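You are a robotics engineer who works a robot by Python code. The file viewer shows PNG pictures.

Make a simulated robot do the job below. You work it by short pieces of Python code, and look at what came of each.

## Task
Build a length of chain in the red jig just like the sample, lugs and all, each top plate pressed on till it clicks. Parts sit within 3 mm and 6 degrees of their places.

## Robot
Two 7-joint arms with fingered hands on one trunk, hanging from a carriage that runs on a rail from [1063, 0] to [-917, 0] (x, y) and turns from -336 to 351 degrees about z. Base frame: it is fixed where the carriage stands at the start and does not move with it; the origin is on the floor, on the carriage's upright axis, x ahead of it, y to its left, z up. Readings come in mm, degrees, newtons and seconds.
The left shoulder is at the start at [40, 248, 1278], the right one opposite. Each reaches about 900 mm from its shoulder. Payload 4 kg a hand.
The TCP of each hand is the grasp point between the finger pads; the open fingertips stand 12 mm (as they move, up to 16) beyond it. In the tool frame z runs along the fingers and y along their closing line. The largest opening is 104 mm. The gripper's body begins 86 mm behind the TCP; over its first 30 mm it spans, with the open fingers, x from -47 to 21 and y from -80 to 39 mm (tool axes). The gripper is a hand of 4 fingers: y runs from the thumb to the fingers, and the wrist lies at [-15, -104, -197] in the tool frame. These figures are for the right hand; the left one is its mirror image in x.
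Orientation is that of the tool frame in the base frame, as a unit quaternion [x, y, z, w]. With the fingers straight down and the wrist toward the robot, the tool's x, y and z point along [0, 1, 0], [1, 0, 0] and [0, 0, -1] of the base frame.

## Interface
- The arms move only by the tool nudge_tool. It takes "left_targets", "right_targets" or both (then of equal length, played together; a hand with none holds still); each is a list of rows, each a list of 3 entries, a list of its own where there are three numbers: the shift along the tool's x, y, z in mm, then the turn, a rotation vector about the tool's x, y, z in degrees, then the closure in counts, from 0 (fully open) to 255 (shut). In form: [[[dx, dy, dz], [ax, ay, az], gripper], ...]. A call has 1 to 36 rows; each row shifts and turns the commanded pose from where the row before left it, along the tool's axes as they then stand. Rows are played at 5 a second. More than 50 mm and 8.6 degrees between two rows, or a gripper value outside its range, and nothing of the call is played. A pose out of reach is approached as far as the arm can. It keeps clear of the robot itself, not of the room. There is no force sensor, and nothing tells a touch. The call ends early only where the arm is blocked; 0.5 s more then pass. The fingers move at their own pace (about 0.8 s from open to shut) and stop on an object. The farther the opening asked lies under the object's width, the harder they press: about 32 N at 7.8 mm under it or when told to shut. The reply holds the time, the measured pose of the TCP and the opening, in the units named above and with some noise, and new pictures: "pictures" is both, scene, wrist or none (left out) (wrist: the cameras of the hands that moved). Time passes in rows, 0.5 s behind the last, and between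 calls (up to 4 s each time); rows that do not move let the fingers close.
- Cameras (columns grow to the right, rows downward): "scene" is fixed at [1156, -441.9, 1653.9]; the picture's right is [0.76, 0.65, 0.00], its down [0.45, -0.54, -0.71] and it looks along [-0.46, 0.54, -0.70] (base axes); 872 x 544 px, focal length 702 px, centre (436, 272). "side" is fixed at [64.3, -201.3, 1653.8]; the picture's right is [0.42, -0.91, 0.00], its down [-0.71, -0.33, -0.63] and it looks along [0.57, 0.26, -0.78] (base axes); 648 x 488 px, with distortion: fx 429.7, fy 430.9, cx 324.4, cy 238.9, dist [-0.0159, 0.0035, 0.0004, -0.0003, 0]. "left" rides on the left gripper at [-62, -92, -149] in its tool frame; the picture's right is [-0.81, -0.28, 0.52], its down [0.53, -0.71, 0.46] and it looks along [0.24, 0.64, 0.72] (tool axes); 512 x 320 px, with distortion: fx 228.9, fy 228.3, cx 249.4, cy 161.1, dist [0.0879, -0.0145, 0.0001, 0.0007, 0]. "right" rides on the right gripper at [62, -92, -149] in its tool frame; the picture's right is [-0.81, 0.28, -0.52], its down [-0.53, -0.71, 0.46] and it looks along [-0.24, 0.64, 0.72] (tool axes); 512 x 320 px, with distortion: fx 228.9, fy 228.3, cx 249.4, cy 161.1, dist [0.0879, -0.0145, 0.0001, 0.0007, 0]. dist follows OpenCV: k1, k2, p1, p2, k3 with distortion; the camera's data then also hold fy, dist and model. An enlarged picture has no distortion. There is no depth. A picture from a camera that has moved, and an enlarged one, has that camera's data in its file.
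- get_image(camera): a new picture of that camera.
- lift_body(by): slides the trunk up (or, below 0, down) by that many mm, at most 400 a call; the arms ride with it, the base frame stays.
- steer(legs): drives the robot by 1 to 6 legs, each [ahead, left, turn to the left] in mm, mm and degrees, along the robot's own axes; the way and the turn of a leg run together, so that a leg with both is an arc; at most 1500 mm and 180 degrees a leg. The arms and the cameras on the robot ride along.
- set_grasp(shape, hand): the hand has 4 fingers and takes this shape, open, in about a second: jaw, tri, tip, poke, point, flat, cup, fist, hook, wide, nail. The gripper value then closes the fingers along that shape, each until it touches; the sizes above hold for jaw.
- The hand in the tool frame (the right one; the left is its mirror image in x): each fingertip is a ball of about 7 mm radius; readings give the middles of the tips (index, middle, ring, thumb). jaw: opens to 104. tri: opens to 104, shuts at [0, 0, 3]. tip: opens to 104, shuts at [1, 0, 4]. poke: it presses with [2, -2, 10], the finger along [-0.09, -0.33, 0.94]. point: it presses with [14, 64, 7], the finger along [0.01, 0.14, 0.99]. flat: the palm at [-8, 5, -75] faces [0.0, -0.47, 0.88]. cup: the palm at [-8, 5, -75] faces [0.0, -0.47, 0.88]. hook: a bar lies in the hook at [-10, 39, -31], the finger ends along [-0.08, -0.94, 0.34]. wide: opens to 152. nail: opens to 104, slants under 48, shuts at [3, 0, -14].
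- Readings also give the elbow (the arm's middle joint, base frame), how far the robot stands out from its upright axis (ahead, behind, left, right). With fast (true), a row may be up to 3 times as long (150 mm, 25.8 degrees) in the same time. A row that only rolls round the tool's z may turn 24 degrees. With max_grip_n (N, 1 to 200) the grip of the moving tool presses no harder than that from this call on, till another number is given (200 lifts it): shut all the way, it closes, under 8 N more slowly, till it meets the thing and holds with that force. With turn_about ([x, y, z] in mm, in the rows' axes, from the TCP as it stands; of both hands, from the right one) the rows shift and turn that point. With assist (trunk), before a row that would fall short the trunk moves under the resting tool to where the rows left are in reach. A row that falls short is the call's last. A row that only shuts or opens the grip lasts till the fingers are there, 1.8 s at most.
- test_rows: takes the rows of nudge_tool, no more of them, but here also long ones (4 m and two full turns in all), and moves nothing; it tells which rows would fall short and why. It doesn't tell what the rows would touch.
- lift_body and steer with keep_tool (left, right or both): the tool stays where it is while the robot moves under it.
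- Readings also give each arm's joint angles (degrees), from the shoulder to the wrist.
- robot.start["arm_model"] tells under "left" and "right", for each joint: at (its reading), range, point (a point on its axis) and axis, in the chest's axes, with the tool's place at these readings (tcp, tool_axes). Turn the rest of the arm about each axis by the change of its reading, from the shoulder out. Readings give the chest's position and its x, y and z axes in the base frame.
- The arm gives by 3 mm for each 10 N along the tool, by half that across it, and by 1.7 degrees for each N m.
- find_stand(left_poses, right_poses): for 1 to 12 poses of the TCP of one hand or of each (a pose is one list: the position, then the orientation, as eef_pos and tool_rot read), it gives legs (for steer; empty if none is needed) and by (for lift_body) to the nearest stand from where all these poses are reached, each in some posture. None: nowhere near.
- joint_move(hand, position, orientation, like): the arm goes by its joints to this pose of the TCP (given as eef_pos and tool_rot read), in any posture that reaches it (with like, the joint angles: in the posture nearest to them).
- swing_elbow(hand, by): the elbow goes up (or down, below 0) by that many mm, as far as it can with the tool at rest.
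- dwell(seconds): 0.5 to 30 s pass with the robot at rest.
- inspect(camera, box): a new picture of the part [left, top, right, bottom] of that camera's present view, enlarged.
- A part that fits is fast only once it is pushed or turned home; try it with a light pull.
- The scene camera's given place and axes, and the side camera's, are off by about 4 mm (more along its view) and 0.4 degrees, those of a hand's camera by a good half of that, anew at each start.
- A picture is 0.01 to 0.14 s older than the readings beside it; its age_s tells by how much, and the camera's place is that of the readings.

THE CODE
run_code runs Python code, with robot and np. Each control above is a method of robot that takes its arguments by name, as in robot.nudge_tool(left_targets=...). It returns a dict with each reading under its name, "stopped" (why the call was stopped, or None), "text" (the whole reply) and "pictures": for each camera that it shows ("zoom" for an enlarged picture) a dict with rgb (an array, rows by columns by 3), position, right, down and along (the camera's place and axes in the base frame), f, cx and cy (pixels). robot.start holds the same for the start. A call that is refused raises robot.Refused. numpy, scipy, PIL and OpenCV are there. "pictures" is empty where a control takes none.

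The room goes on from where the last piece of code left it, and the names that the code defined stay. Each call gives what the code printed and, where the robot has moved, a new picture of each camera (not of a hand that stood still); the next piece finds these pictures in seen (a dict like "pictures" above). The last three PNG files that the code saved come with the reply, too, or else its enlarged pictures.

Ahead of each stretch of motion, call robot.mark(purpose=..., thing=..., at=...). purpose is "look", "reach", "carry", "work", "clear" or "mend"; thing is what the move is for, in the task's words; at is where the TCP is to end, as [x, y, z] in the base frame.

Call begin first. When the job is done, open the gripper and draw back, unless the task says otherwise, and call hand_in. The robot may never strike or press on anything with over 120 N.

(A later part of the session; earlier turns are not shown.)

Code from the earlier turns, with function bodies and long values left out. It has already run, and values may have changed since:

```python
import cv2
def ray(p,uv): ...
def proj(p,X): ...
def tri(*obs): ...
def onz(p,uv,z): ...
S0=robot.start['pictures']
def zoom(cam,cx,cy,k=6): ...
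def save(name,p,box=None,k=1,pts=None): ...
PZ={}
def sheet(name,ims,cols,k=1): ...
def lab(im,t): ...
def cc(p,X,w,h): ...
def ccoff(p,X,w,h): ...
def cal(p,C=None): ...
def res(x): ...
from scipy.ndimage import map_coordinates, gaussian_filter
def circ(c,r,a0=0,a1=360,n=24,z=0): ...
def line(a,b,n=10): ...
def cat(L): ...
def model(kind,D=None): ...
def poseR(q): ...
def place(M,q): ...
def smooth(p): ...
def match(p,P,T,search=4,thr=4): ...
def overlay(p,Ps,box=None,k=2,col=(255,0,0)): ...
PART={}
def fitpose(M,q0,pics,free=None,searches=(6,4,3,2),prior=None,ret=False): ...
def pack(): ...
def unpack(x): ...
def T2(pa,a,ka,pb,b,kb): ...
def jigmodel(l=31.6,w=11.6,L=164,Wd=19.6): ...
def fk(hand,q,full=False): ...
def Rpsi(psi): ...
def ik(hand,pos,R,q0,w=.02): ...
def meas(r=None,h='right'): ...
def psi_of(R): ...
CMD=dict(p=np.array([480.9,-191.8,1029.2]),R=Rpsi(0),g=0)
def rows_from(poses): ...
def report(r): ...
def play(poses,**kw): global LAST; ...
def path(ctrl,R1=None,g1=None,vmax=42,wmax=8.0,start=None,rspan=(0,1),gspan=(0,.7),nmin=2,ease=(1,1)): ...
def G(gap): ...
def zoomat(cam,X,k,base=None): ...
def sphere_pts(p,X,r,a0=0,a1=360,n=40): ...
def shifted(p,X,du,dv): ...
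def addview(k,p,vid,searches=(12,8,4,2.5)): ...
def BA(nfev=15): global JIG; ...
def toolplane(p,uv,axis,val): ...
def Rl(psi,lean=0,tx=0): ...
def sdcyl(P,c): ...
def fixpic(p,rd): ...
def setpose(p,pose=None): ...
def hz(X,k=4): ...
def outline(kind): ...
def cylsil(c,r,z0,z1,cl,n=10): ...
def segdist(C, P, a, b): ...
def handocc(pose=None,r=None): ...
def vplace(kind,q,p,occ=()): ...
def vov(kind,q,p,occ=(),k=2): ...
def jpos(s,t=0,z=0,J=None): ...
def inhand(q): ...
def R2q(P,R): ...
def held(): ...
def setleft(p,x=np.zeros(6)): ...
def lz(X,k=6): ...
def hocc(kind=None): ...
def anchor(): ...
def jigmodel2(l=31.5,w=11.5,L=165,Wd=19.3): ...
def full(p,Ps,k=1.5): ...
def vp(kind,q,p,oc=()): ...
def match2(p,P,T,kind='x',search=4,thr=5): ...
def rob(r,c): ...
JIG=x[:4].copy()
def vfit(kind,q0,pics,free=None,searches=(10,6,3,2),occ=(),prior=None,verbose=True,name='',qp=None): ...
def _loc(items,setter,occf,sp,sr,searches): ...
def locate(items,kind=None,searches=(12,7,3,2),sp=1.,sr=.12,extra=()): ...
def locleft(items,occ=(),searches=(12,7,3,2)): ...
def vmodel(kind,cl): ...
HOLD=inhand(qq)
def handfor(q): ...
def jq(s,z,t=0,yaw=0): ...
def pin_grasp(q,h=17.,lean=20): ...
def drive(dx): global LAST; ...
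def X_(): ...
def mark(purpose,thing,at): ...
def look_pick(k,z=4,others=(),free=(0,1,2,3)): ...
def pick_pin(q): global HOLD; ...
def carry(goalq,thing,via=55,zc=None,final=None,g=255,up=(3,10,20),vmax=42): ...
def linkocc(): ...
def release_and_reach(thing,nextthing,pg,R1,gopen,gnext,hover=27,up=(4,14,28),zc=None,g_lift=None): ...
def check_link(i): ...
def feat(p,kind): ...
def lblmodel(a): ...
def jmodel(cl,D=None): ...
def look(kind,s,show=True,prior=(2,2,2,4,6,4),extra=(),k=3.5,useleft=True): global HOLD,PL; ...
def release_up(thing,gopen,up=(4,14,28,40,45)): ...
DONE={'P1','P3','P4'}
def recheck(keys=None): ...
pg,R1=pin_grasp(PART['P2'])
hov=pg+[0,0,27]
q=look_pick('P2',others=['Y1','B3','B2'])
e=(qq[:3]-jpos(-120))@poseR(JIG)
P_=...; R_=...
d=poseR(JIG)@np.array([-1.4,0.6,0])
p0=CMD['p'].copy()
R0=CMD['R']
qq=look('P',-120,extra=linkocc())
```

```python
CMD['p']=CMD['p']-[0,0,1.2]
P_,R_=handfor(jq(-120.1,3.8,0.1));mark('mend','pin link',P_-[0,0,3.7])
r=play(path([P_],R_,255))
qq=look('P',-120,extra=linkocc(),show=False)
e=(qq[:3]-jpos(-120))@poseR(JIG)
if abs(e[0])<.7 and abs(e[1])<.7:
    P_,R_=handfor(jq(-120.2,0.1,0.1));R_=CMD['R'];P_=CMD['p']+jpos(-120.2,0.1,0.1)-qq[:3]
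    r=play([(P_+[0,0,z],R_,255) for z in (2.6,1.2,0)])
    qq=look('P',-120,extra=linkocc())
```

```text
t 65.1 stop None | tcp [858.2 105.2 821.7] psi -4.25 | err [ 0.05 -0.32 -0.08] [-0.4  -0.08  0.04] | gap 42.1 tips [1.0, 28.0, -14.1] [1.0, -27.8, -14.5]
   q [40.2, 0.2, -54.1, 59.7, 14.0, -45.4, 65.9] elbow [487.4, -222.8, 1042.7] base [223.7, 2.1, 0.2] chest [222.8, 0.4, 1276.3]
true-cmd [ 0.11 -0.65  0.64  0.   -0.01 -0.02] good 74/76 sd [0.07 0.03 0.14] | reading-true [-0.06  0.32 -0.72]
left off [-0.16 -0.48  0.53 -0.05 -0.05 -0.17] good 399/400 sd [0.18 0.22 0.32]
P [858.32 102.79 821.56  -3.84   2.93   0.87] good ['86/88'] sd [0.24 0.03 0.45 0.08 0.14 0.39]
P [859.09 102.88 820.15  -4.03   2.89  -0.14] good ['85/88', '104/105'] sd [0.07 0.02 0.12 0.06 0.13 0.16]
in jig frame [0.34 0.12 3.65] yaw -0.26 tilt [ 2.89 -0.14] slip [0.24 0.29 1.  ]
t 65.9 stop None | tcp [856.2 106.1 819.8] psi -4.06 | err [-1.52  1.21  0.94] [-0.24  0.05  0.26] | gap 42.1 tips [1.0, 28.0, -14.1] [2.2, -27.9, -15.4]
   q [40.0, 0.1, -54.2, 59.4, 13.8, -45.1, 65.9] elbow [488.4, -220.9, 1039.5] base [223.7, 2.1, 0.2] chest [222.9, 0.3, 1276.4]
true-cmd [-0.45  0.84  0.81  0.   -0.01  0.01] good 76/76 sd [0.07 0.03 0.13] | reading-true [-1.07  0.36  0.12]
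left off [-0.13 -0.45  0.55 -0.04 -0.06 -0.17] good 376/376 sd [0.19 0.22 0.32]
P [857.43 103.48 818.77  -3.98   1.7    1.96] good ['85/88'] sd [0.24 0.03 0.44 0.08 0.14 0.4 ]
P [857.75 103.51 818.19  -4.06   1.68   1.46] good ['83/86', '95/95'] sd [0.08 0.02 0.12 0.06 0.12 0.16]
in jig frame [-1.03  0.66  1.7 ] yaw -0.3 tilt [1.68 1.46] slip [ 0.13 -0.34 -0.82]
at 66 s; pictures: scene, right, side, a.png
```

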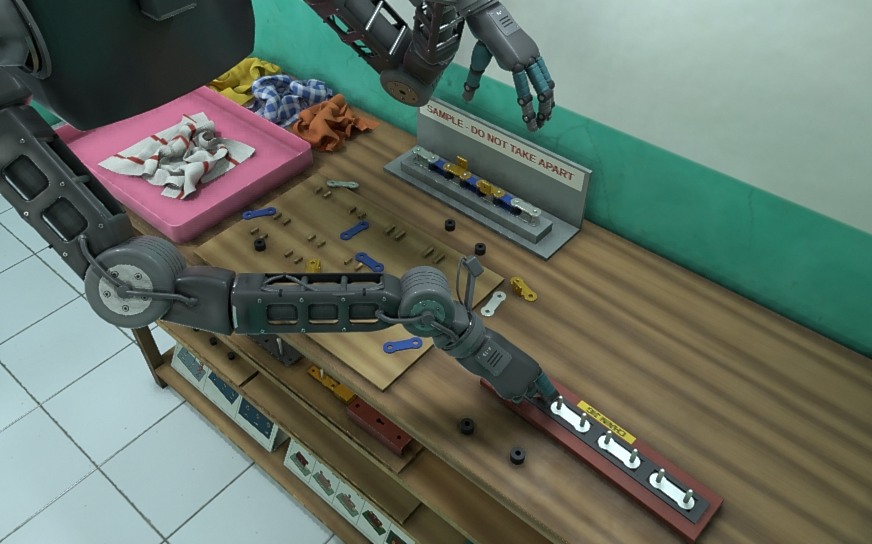

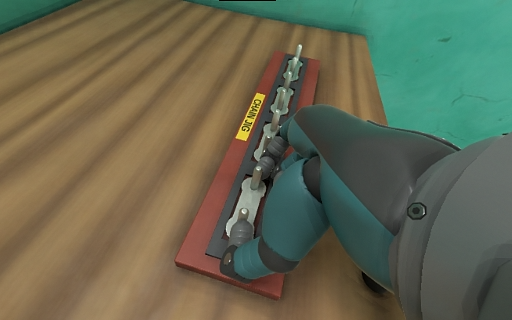

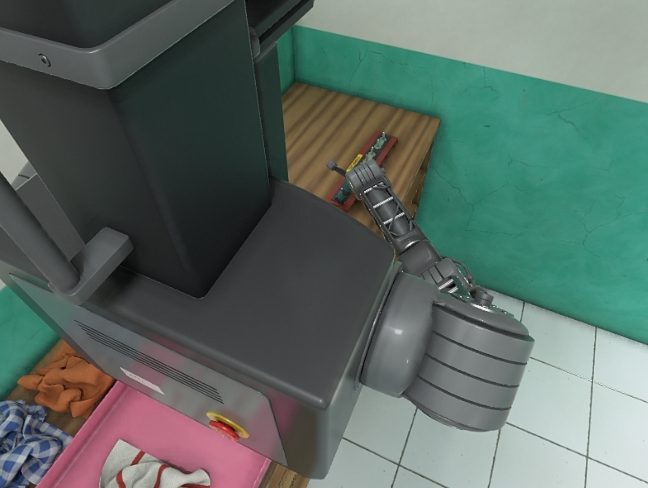

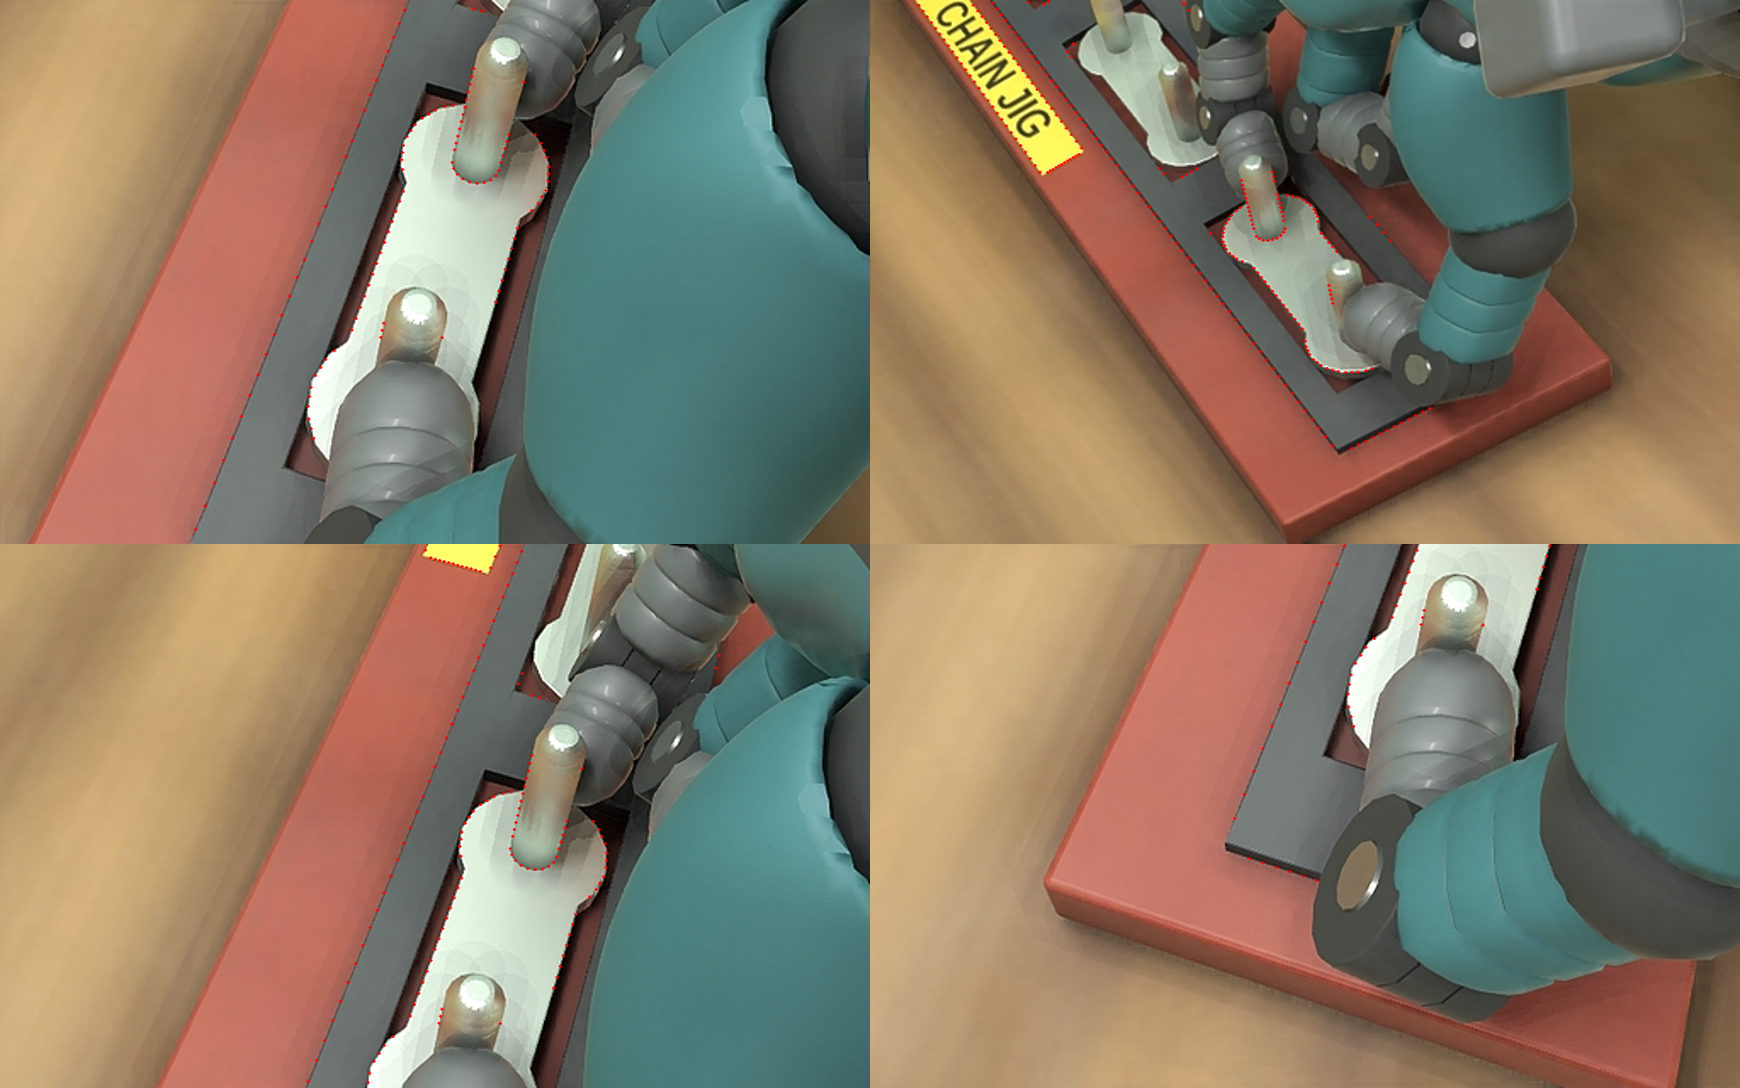

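```python
CMD['p']=CMD['p']-[0,0,.8]
d=poseR(JIG)@np.array([1.3,-0.6,0]);p0=CMD['p'].copy();R0=CMD['R']
mark('mend','pin link',p0+d)
r=play([(p0+d*a+[0,0,z],R0,255) for a,z in((.6,0.2),(1,0),(1,-.7))])
qq=look('P',-120,extra=linkocc())
```

```text
t 66.5 stop None | tcp [856.5 105.6 819.6] psi -4.06 | err [-2.03  0.55  1.42] [-0.25  0.06  0.25] | gap 42.1 tips [1.0, 28.0, -14.1] [2.2, -27.9, -15.4]
   q [40.1, 0.1, -54.1, 59.3, 14.0, -45.1, 65.7] elbow [488.4, -220.9, 1039.5] base [223.7, 2.1, 0.2] chest [222.7, 0.4, 1276.3]
true-cmd [-0.91  0.28  1.15  0.   -0.02  0.01] good 75/75 sd [0.08 0.03 0.14] | reading-true [-1.12  0.27  0.28]
left off [-0.18 -0.48  0.43 -0.04 -0.04 -0.17] good 376/376 sd [0.19 0.22 0.32]
P [857.63 103.28 818.6   -4.14   2.08   2.2 ] good ['88/89'] sd [0.23 0.03 0.43 0.08 0.13 0.39]
P [857.88 103.31 818.13  -4.23   2.06   1.75] good ['86/87', '96/96'] sd [0.08 0.02 0.12 0.05 0.11 0.16]
in jig frame [-0.89  0.47  1.63] yaw -0.46 tilt [2.06 1.75] slip [ 0.3  -0.24 -0.17]
at 67 s; pictures: scene, side, a.png
```

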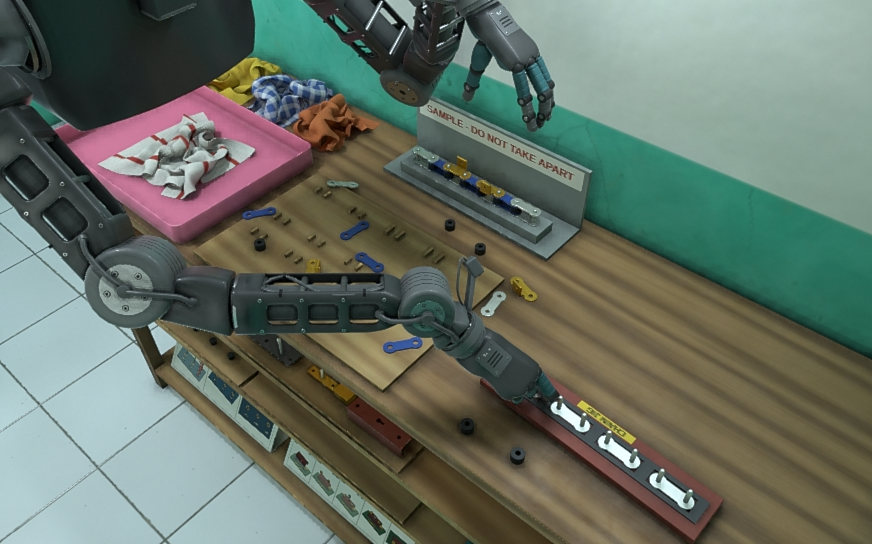

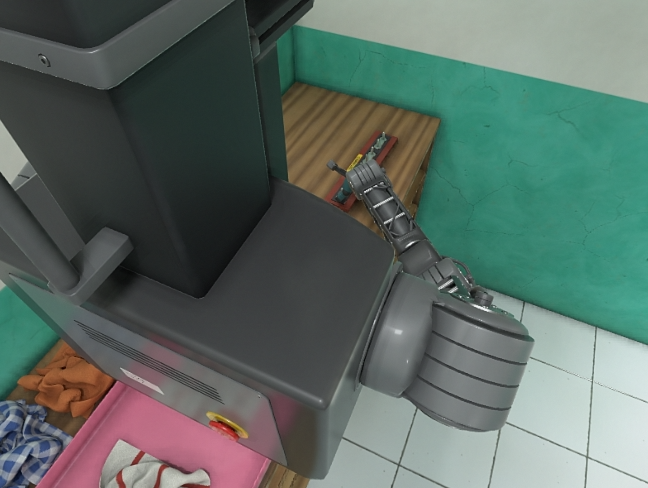

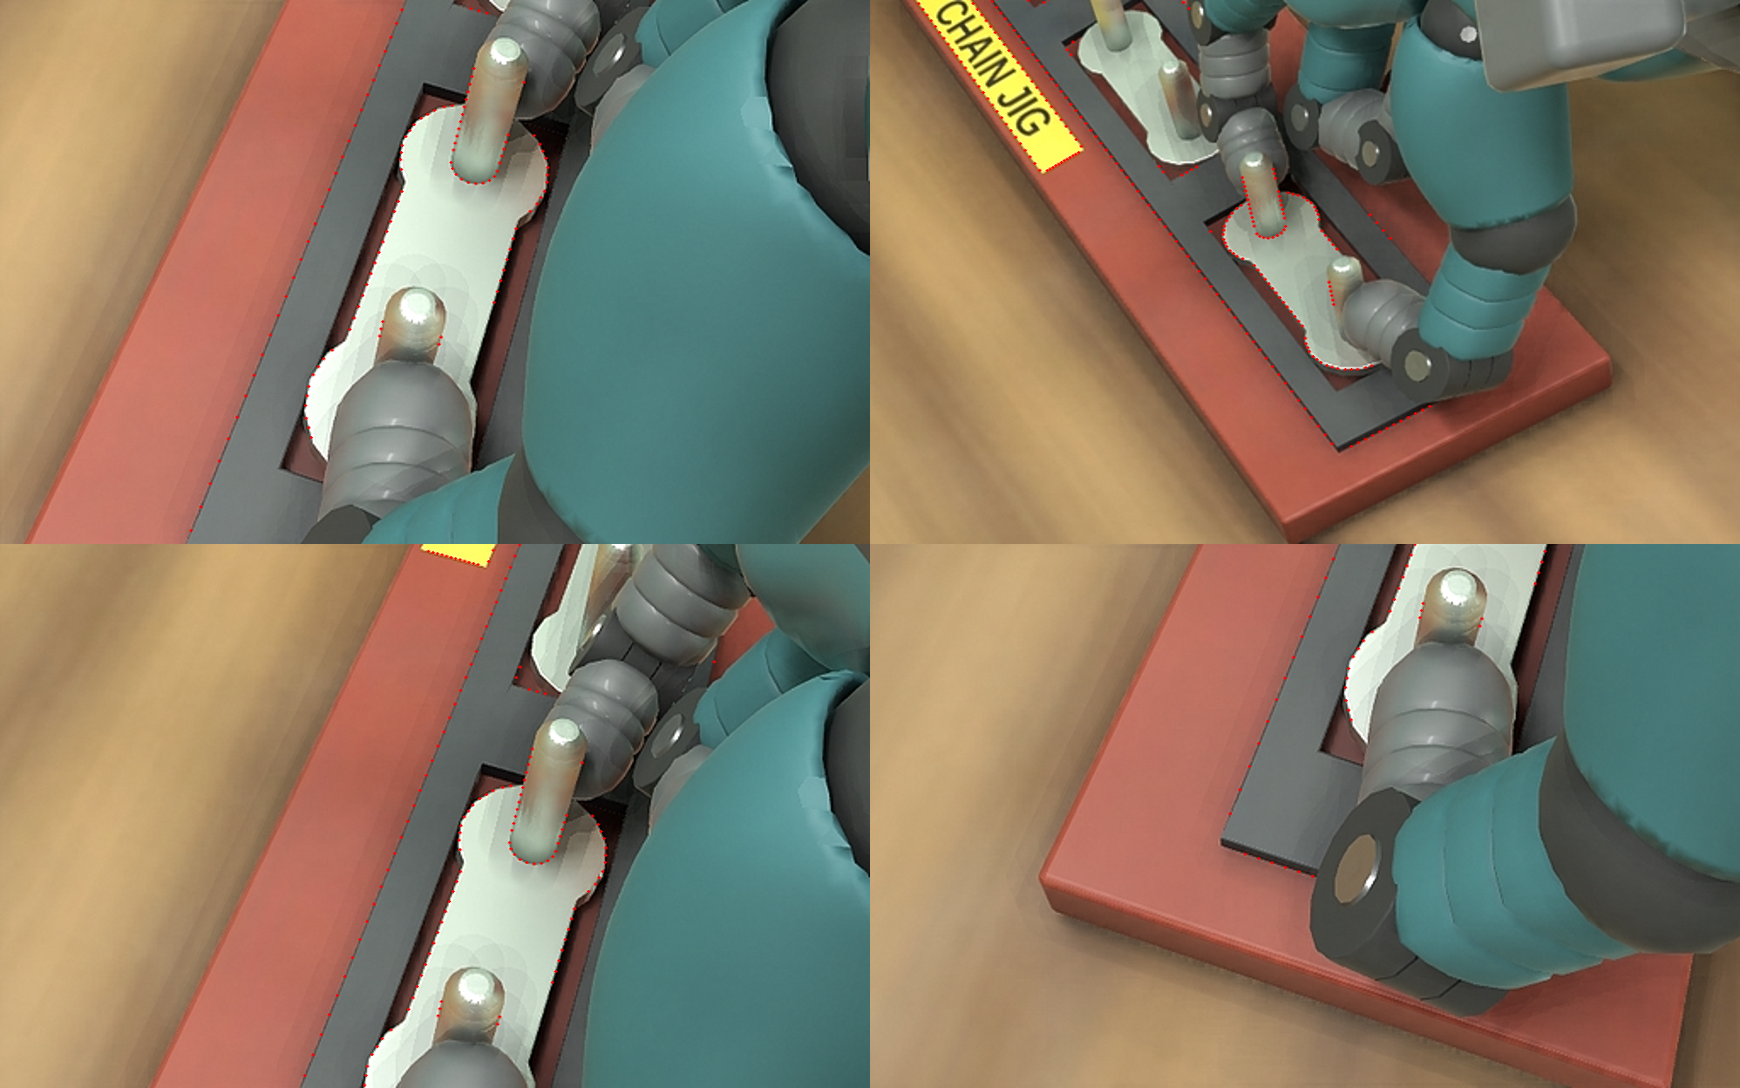

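```python
CMD['p']=CMD['p']-[-.91,.28,1.15]
d=poseR(JIG)@np.array([0.8,-0.7,0]);p0=CMD['p'].copy();R0=CMD['R']
r=play([(p0+d*a+[0,0,z],R0,255) for a,z in((.6,1.0),(1,1.2),(1,.3))])
qq=look('P',-120,extra=linkocc())
```

```text
t 67.4 stop None | tcp [858.6 104.  818.5] psi -4.29 | err [-0.69 -0.3   0.03] [-0.23  0.14 -0.  ] | gap 41.9 tips [1.0, 28.0, -14.1] [0.9, -28.3, -15.1]
   q [40.1, 0.1, -54.1, 59.1, 13.9, -44.8, 65.7] elbow [488.4, -220.9, 1039.5] base [223.7, 2.1, 0.2] chest [222.8, 0.4, 1276.3]
true-cmd [-0.44 -0.    0.48  0.   -0.01 -0.01] good 78/79 sd [0.07 0.03 0.13] | reading-true [-0.25 -0.3  -0.45]
left off [-0.22 -0.45  0.54 -0.04 -0.05 -0.17] good 385/385 sd [0.18 0.22 0.32]
P [858.95 102.36 818.06  -3.84   2.62   1.06] good ['87/89'] sd [0.24 0.03 0.44 0.08 0.13 0.38]
P [859.43 102.42 817.16  -3.93   2.64   0.35] good ['86/89', '110/111'] sd [0.07 0.02 0.11 0.05 0.12 0.16]
in jig frame [ 0.71 -0.32  0.67] yaw -0.16 tilt [2.64 0.35] slip [-0.12  0.32  0.6 ]
at 67 s; pictures: scene, side, a.png
```

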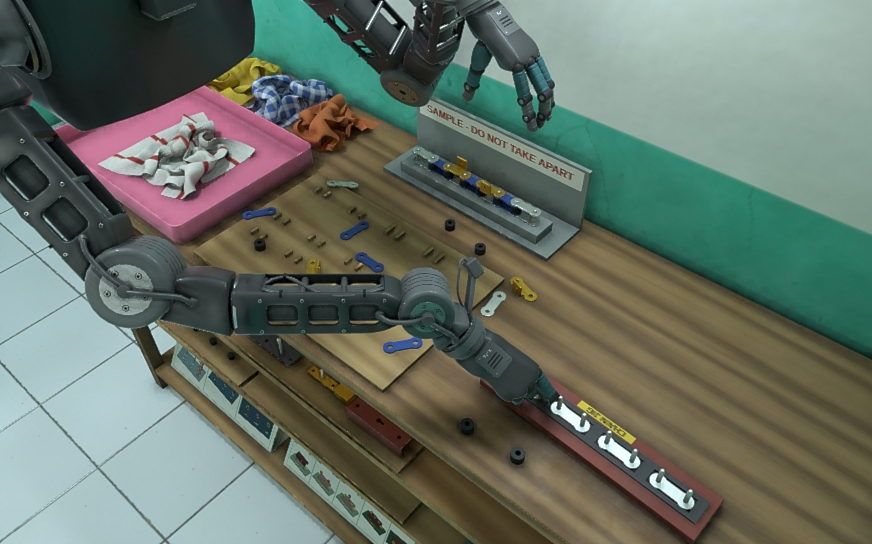

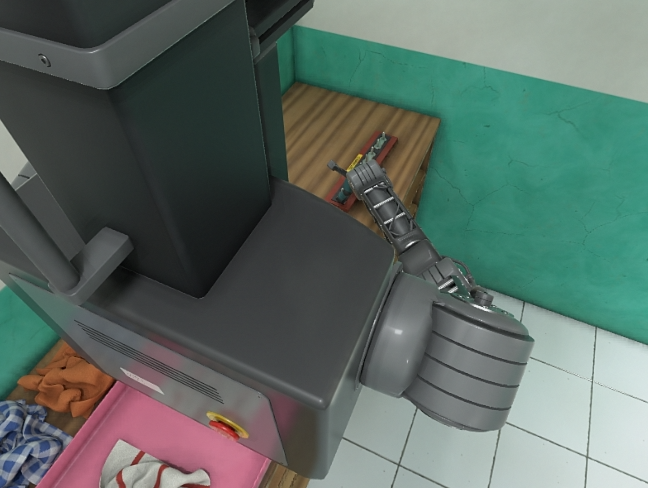

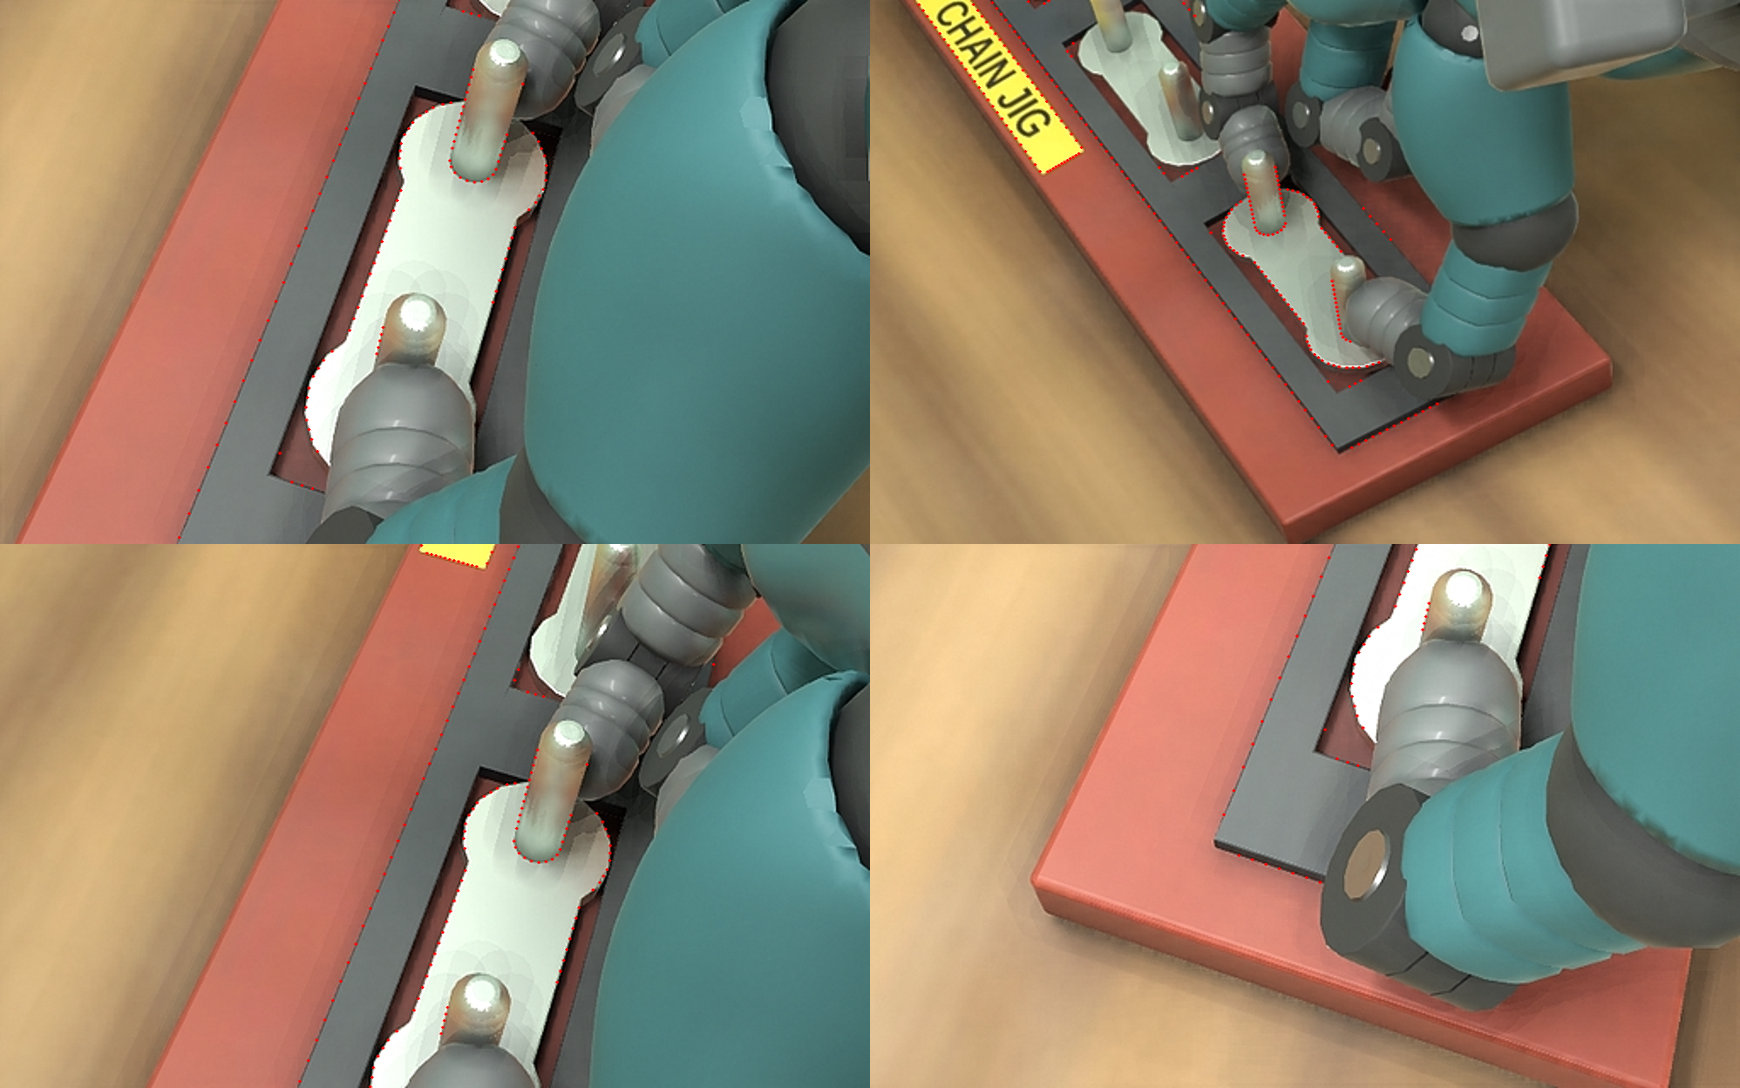

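```python
def ortho(pics,x0,x1,y0,y1,z,k=3):
    xs=np.arange(x0,x1,1/k);ys=np.arange(y1,y0,-1/k);XX,YY=np.meshgrid(xs,ys);W=np.stack([XX.ravel(),YY.ravel(),np.full(XX.size,z)],1)
    out=np.zeros((XX.size,3),np.uint8)
    for p in pics:
        uv=proj(cal(p),W)-.5;H,Wd=p['rgb'].shape[:2];ok=(uv[:,0]>=0)&(uv[:,0]<Wd-1)&(uv[:,1]>=0)&(uv[:,1]<H-1)
        for c in range(3): out[ok,c]=map_coordinates(p['rgb'][...,c],[uv[ok,1],uv[ok,0]],order=1)
    return out.reshape(XX.shape+(3,))
S0['side']['cam']='side'
O=ortho([S0['side']]+[p for (k,c),p in PZ.items() if c=='side'],200,800,-50,340,813.6,k=2.7).copy()
def o2(P): return (int((P[0]-200)*2.7),int((340-P[1])*2.7))
for k in PART:
    if k[0] in'BSY':
        q=PART[k];R=poseR(q[:4])
        for sg in(1,-1):
            cv2.polylines(O,[np.array([o2(q[:3]+R@[x,sg*y,0]) for x,y in[(-8,13),(8,13),(8,50),(-8,50)]])],True,(255,0,0),1)
        cv2.putText(O,k,o2(q[:3]+[-8,-3,0]),cv2.FONT_HERSHEY_SIMPLEX,.7,(0,0,0),2)
for x in range(200,800,50): cv2.putText(O,str(x),o2((x,-48)),cv2.FONT_HERSHEY_SIMPLEX,.5,(255,255,255),1);cv2.line(O,o2((x,-50)),o2((x,-42)),(255,255,255),1)
for y in range(0,340,50): cv2.putText(O,str(y),o2((202,y)),cv2.FONT_HERSHEY_SIMPLEX,.5,(255,255,255),1);cv2.line(O,o2((200,y)),o2((208,y)),(255,255,255),1)
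save('a',O)
```

```text
at 67 s; pictures: a.png
```

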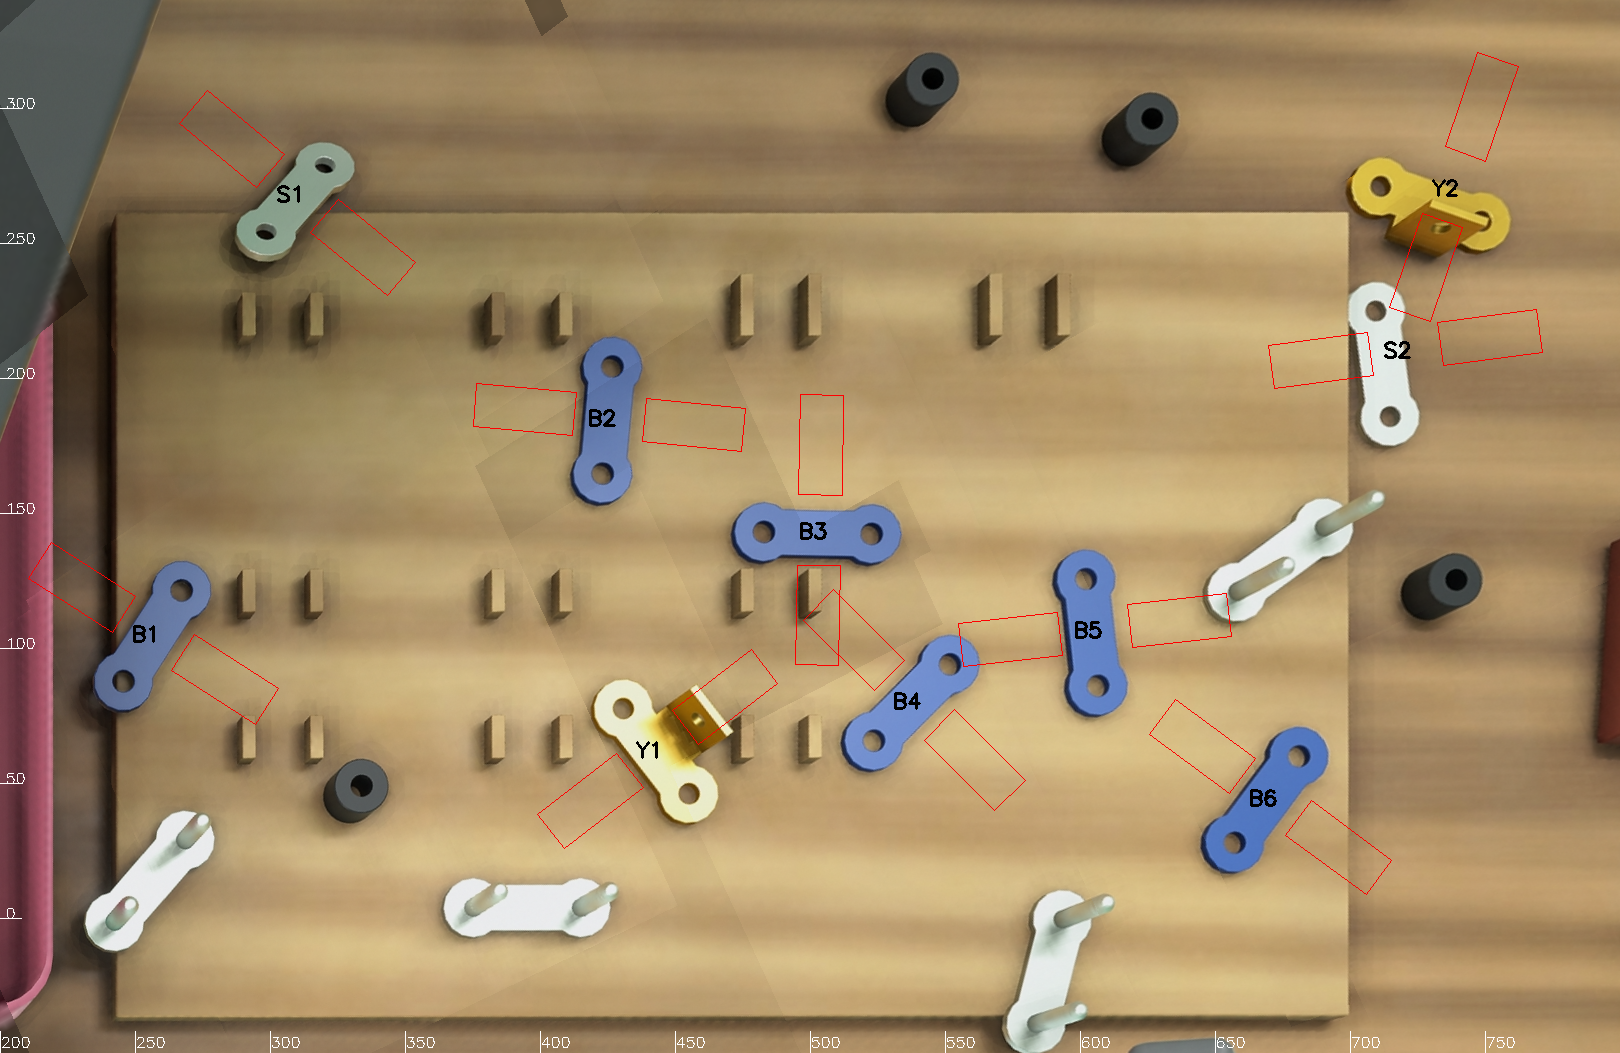

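```python
NAIL=np.array([1.9,-0.4,-14.])
def plate_grasp(q,psi,off=5.,h=5.,gap=27):
    R=Rpsi(psi);c=np.array([q[0],q[1],q[2]-3+h])+R[:,0]*off
    return c-R@NAIL,R
recheck(['B2','B4','B5','B6'])
pg,R1=plate_grasp(PART['B2'],PART['B2'][3]-90);print(pg)
r=release_and_reach('pin link','blue inner plate',pg,R1,G(52.5),G(28),hover=22)
q=look_pick('B2',others=['R2','R3'])
sheet('b',[check_link(i) for i in(0,1)],2)
```

```text
B2 [-0.15  0.2   0.    0.01] 0.99 | B4 [0.75 0.53 0.   6.91] 0.05 | B5 [  8.75  -1.4    0.   -11.92] 0.00 | B6 [-0.07  0.05  0.   -0.06] 0.92 | 
[426.39 188.53 799.68]
t 68.7 stop None | tcp [858.3 103.9 818.4] psi -4.29 | err [-0.55 -0.4  -0.55] [-0.23  0.14  0.01] | gap 52.3 tips [0.6, 32.7, -10.4] [-0.2, -34.3, -11.3]
   q [40.1, 0.1, -54.1, 59.1, 13.9, -44.8, 65.7] elbow [488.4, -220.9, 1039.5] base [223.7, 2.1, 0.2] chest [222.8, 0.4, 1276.3]
t 72.7 stop None | tcp [425.1 187.6 823.9] psi -5.11 | err [-1.29 -0.93  2.22] [-0.41 -0.06  0.14] | gap 27.4 tips [2.2, 20.4, -13.3] [2.6, -22.5, -14.7]
   q [27.7, -10.5, -100.1, 94.5, -6.9, -110.0, 102.2] elbow [407.4, -155.2, 997.0] base [223.7, 2.1, 0.2] chest [222.8, 0.4, 1276.5]
true-cmd [ 0.43 -0.36  0.96 -0.06  0.06  0.1 ] good 189/243 sd [0.06 0.04 0.1 ] | reading-true [-1.08 -0.11  0.15]
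B2 [425.56 185.56 811.68  84.46] good ['72/75'] sd [0.04 0.03 0.13]
link 0 [ 0.4  -0.52] yaw 0.16 | free [ 0.26 -0.29 -0.04] [0.74 0.35]
link 1 [-0.05 -0.07] yaw -0.16 | free [-0.19  0.23 -0.16] [0.78 0.25]
at 73 s; pictures: scene, right, side, a.png, b.png
```

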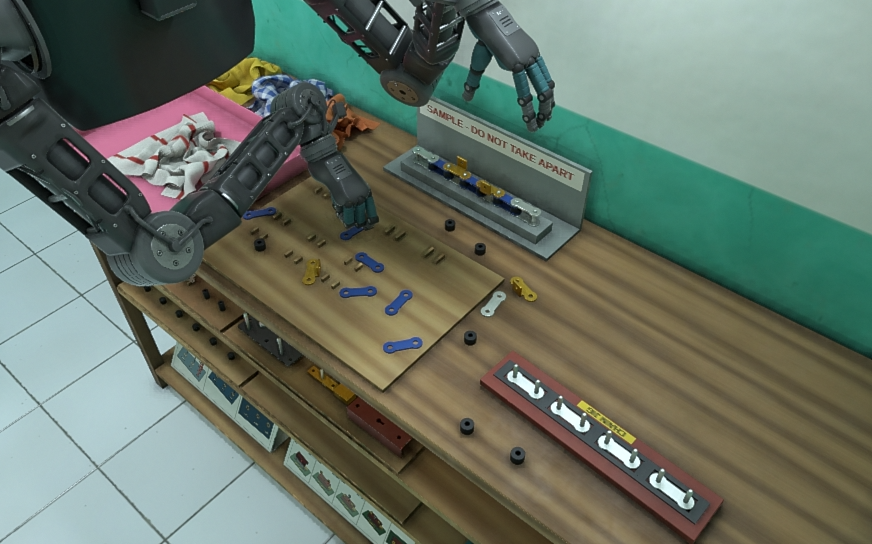

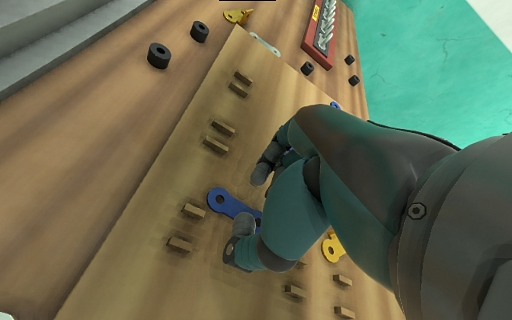

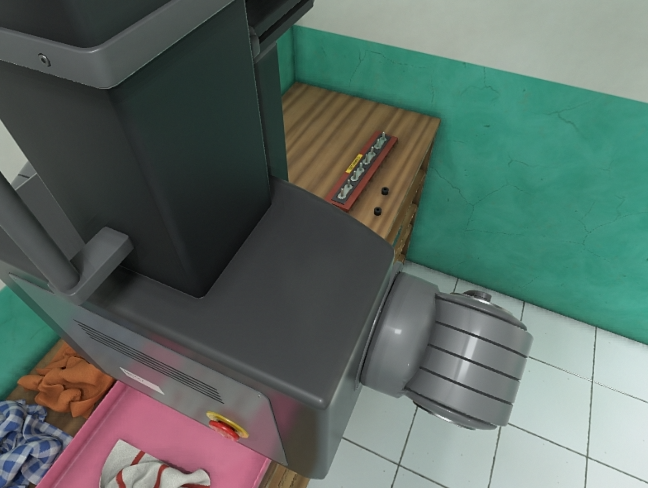

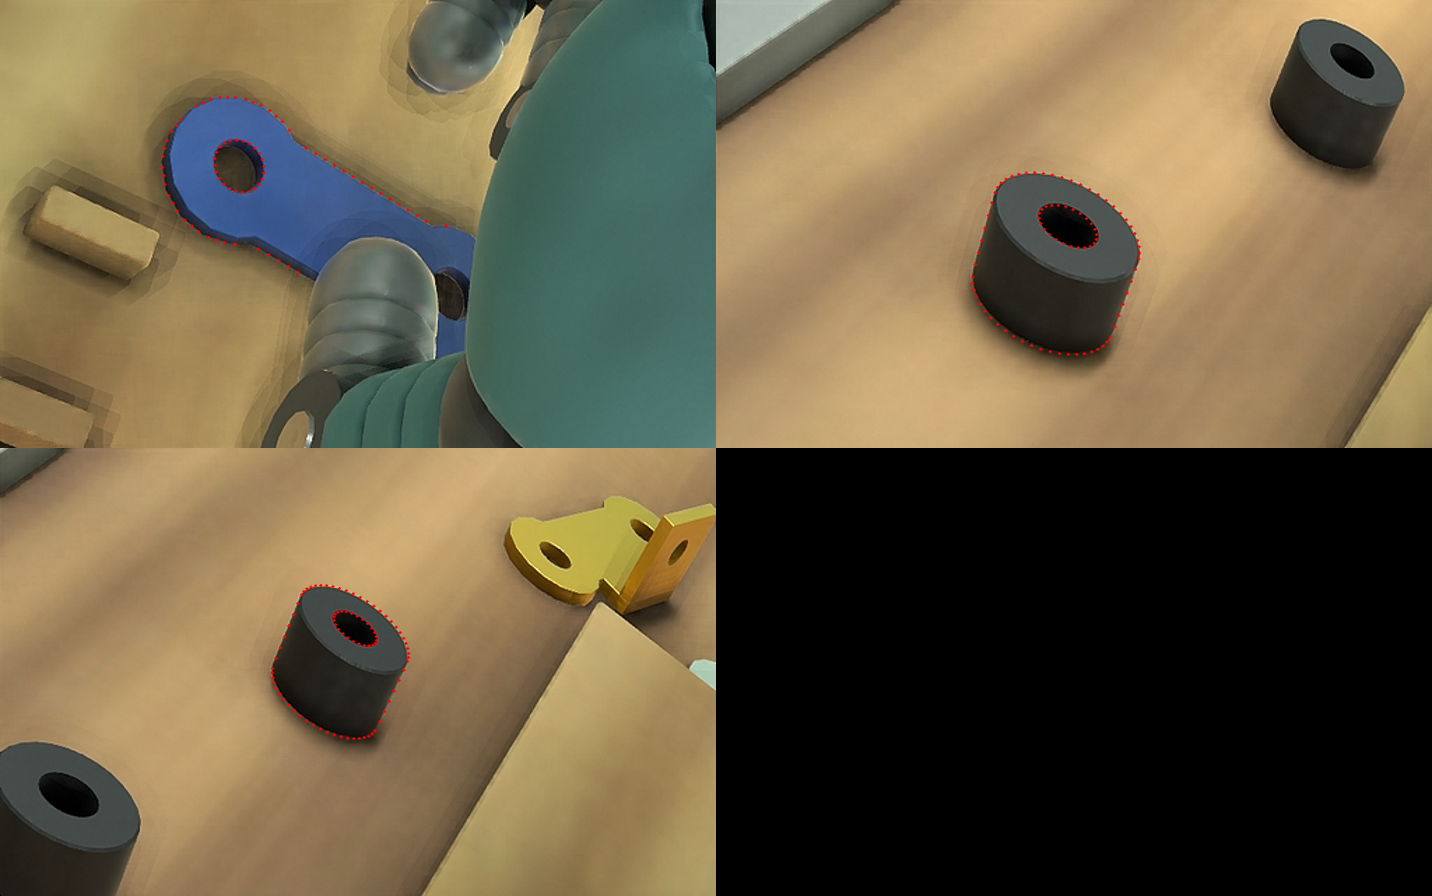

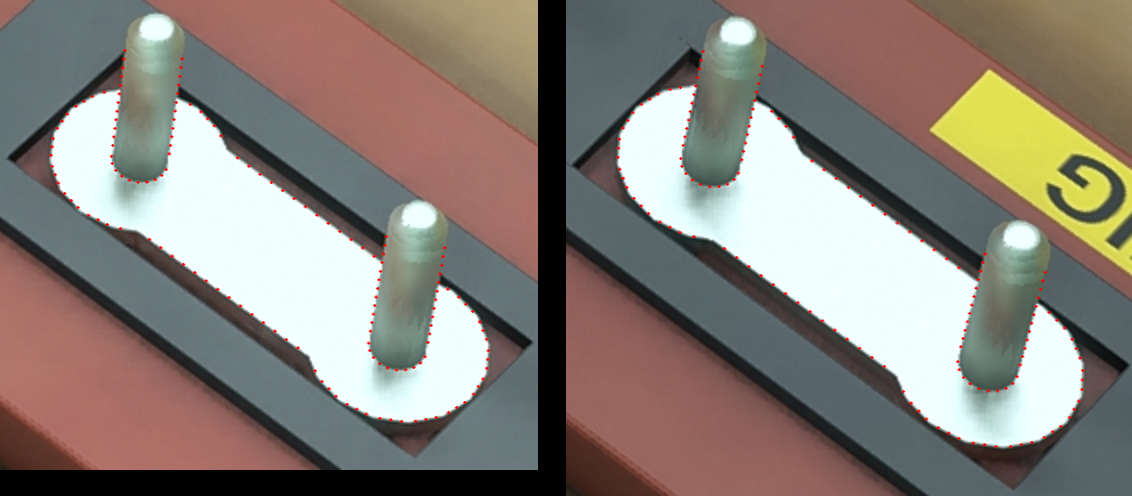

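```python
NAIL=np.array([2.3,-0.5,-14.])
def pick_plate(kind,q,psi,thing,off=5.,h=4.5,force=5,lift=(3,10,18)):
    global HOLD
    pg,R1=plate_grasp(q,psi,off,h);d=CMD['p']-pg;mark('reach',thing,pg)
    ps=[(pg+d*[a,a,b],R1,CMD['g']) for a,b in((.4,.8),(0,.52),(0,.28),(0,.1),(0,0))]
    r=play(ps)
    r=play([(pg,R1,255)],max_grip_n=force)
    HOLD=(R1.T@(np.array(q[:3])-pg-[0,0,2]),R1.T@poseR(np.r_[q[:4],0,0]))
    pics=[zoom('right',245,200,4.5)['rgb'],zoomat('scene',q[:3],6,S0['scene'])['rgb'][110:430,180:692]]
    mark('carry',thing,pg+[0,0,lift[-1]])
    r=play([(pg+[0,0,z],R1,255) for z in lift])
    pics+=[zoom('right',245,200,4.5)['rgb'],zoomat('scene',q[:3]+[0,0,15],6,S0['scene'])['rgb'][110:430,180:692]]
    sheet('a',pics,2,1.6)
pick_plate('B',q,q[3]-90,'blue inner plate')
```

```text
t 74.2 stop None | tcp [425.5 189.1 802.2] psi -5.75 | err [-0.82  0.91  3.02] [-0.25 -0.07 -0.21] | gap 28.4 tips [2.4, 21.4, -14.9] [2.6, -22.5, -14.7]
   q [27.9, -10.6, -101.8, 91.2, -6.2, -107.0, 105.0] elbow [405.4, -157.1, 997.2] base [223.7, 2.1, 0.2] chest [222.8, 0.2, 1276.0]
t 74.9 stop None | tcp [427.6 189.3 801.8] psi -5.84 | err [1.28 1.11 2.62] [-0.02 -0.32 -0.3 ] | gap 20.9 tips [2.9, 16.1, -13.8] [2.4, -16.8, -16.1]
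   q [27.9, -10.6, -101.8, 91.1, -6.3, -106.9, 105.1] elbow [405.4, -157.1, 997.2] base [223.7, 2.1, 0.2] chest [223.4, 0.5, 1275.9]
t 76.0 stop None | tcp [424.9 189.2 815.2] psi -5.75 | err [-1.42  1.01 -1.98] [-0.16  0.01 -0.21] | gap 8.6 tips [3.6, 4.3, -13.9] [2.4, -16.8, -16.1]
   q [28.2, -10.8, -101.0, 93.1, -6.1, -109.0, 104.0] elbow [405.3, -154.7, 996.1] base [223.7, 2.1, 0.2] chest [222.8, 0.4, 1275.9]
at 76 s; pictures: scene, right, side, a.png
```

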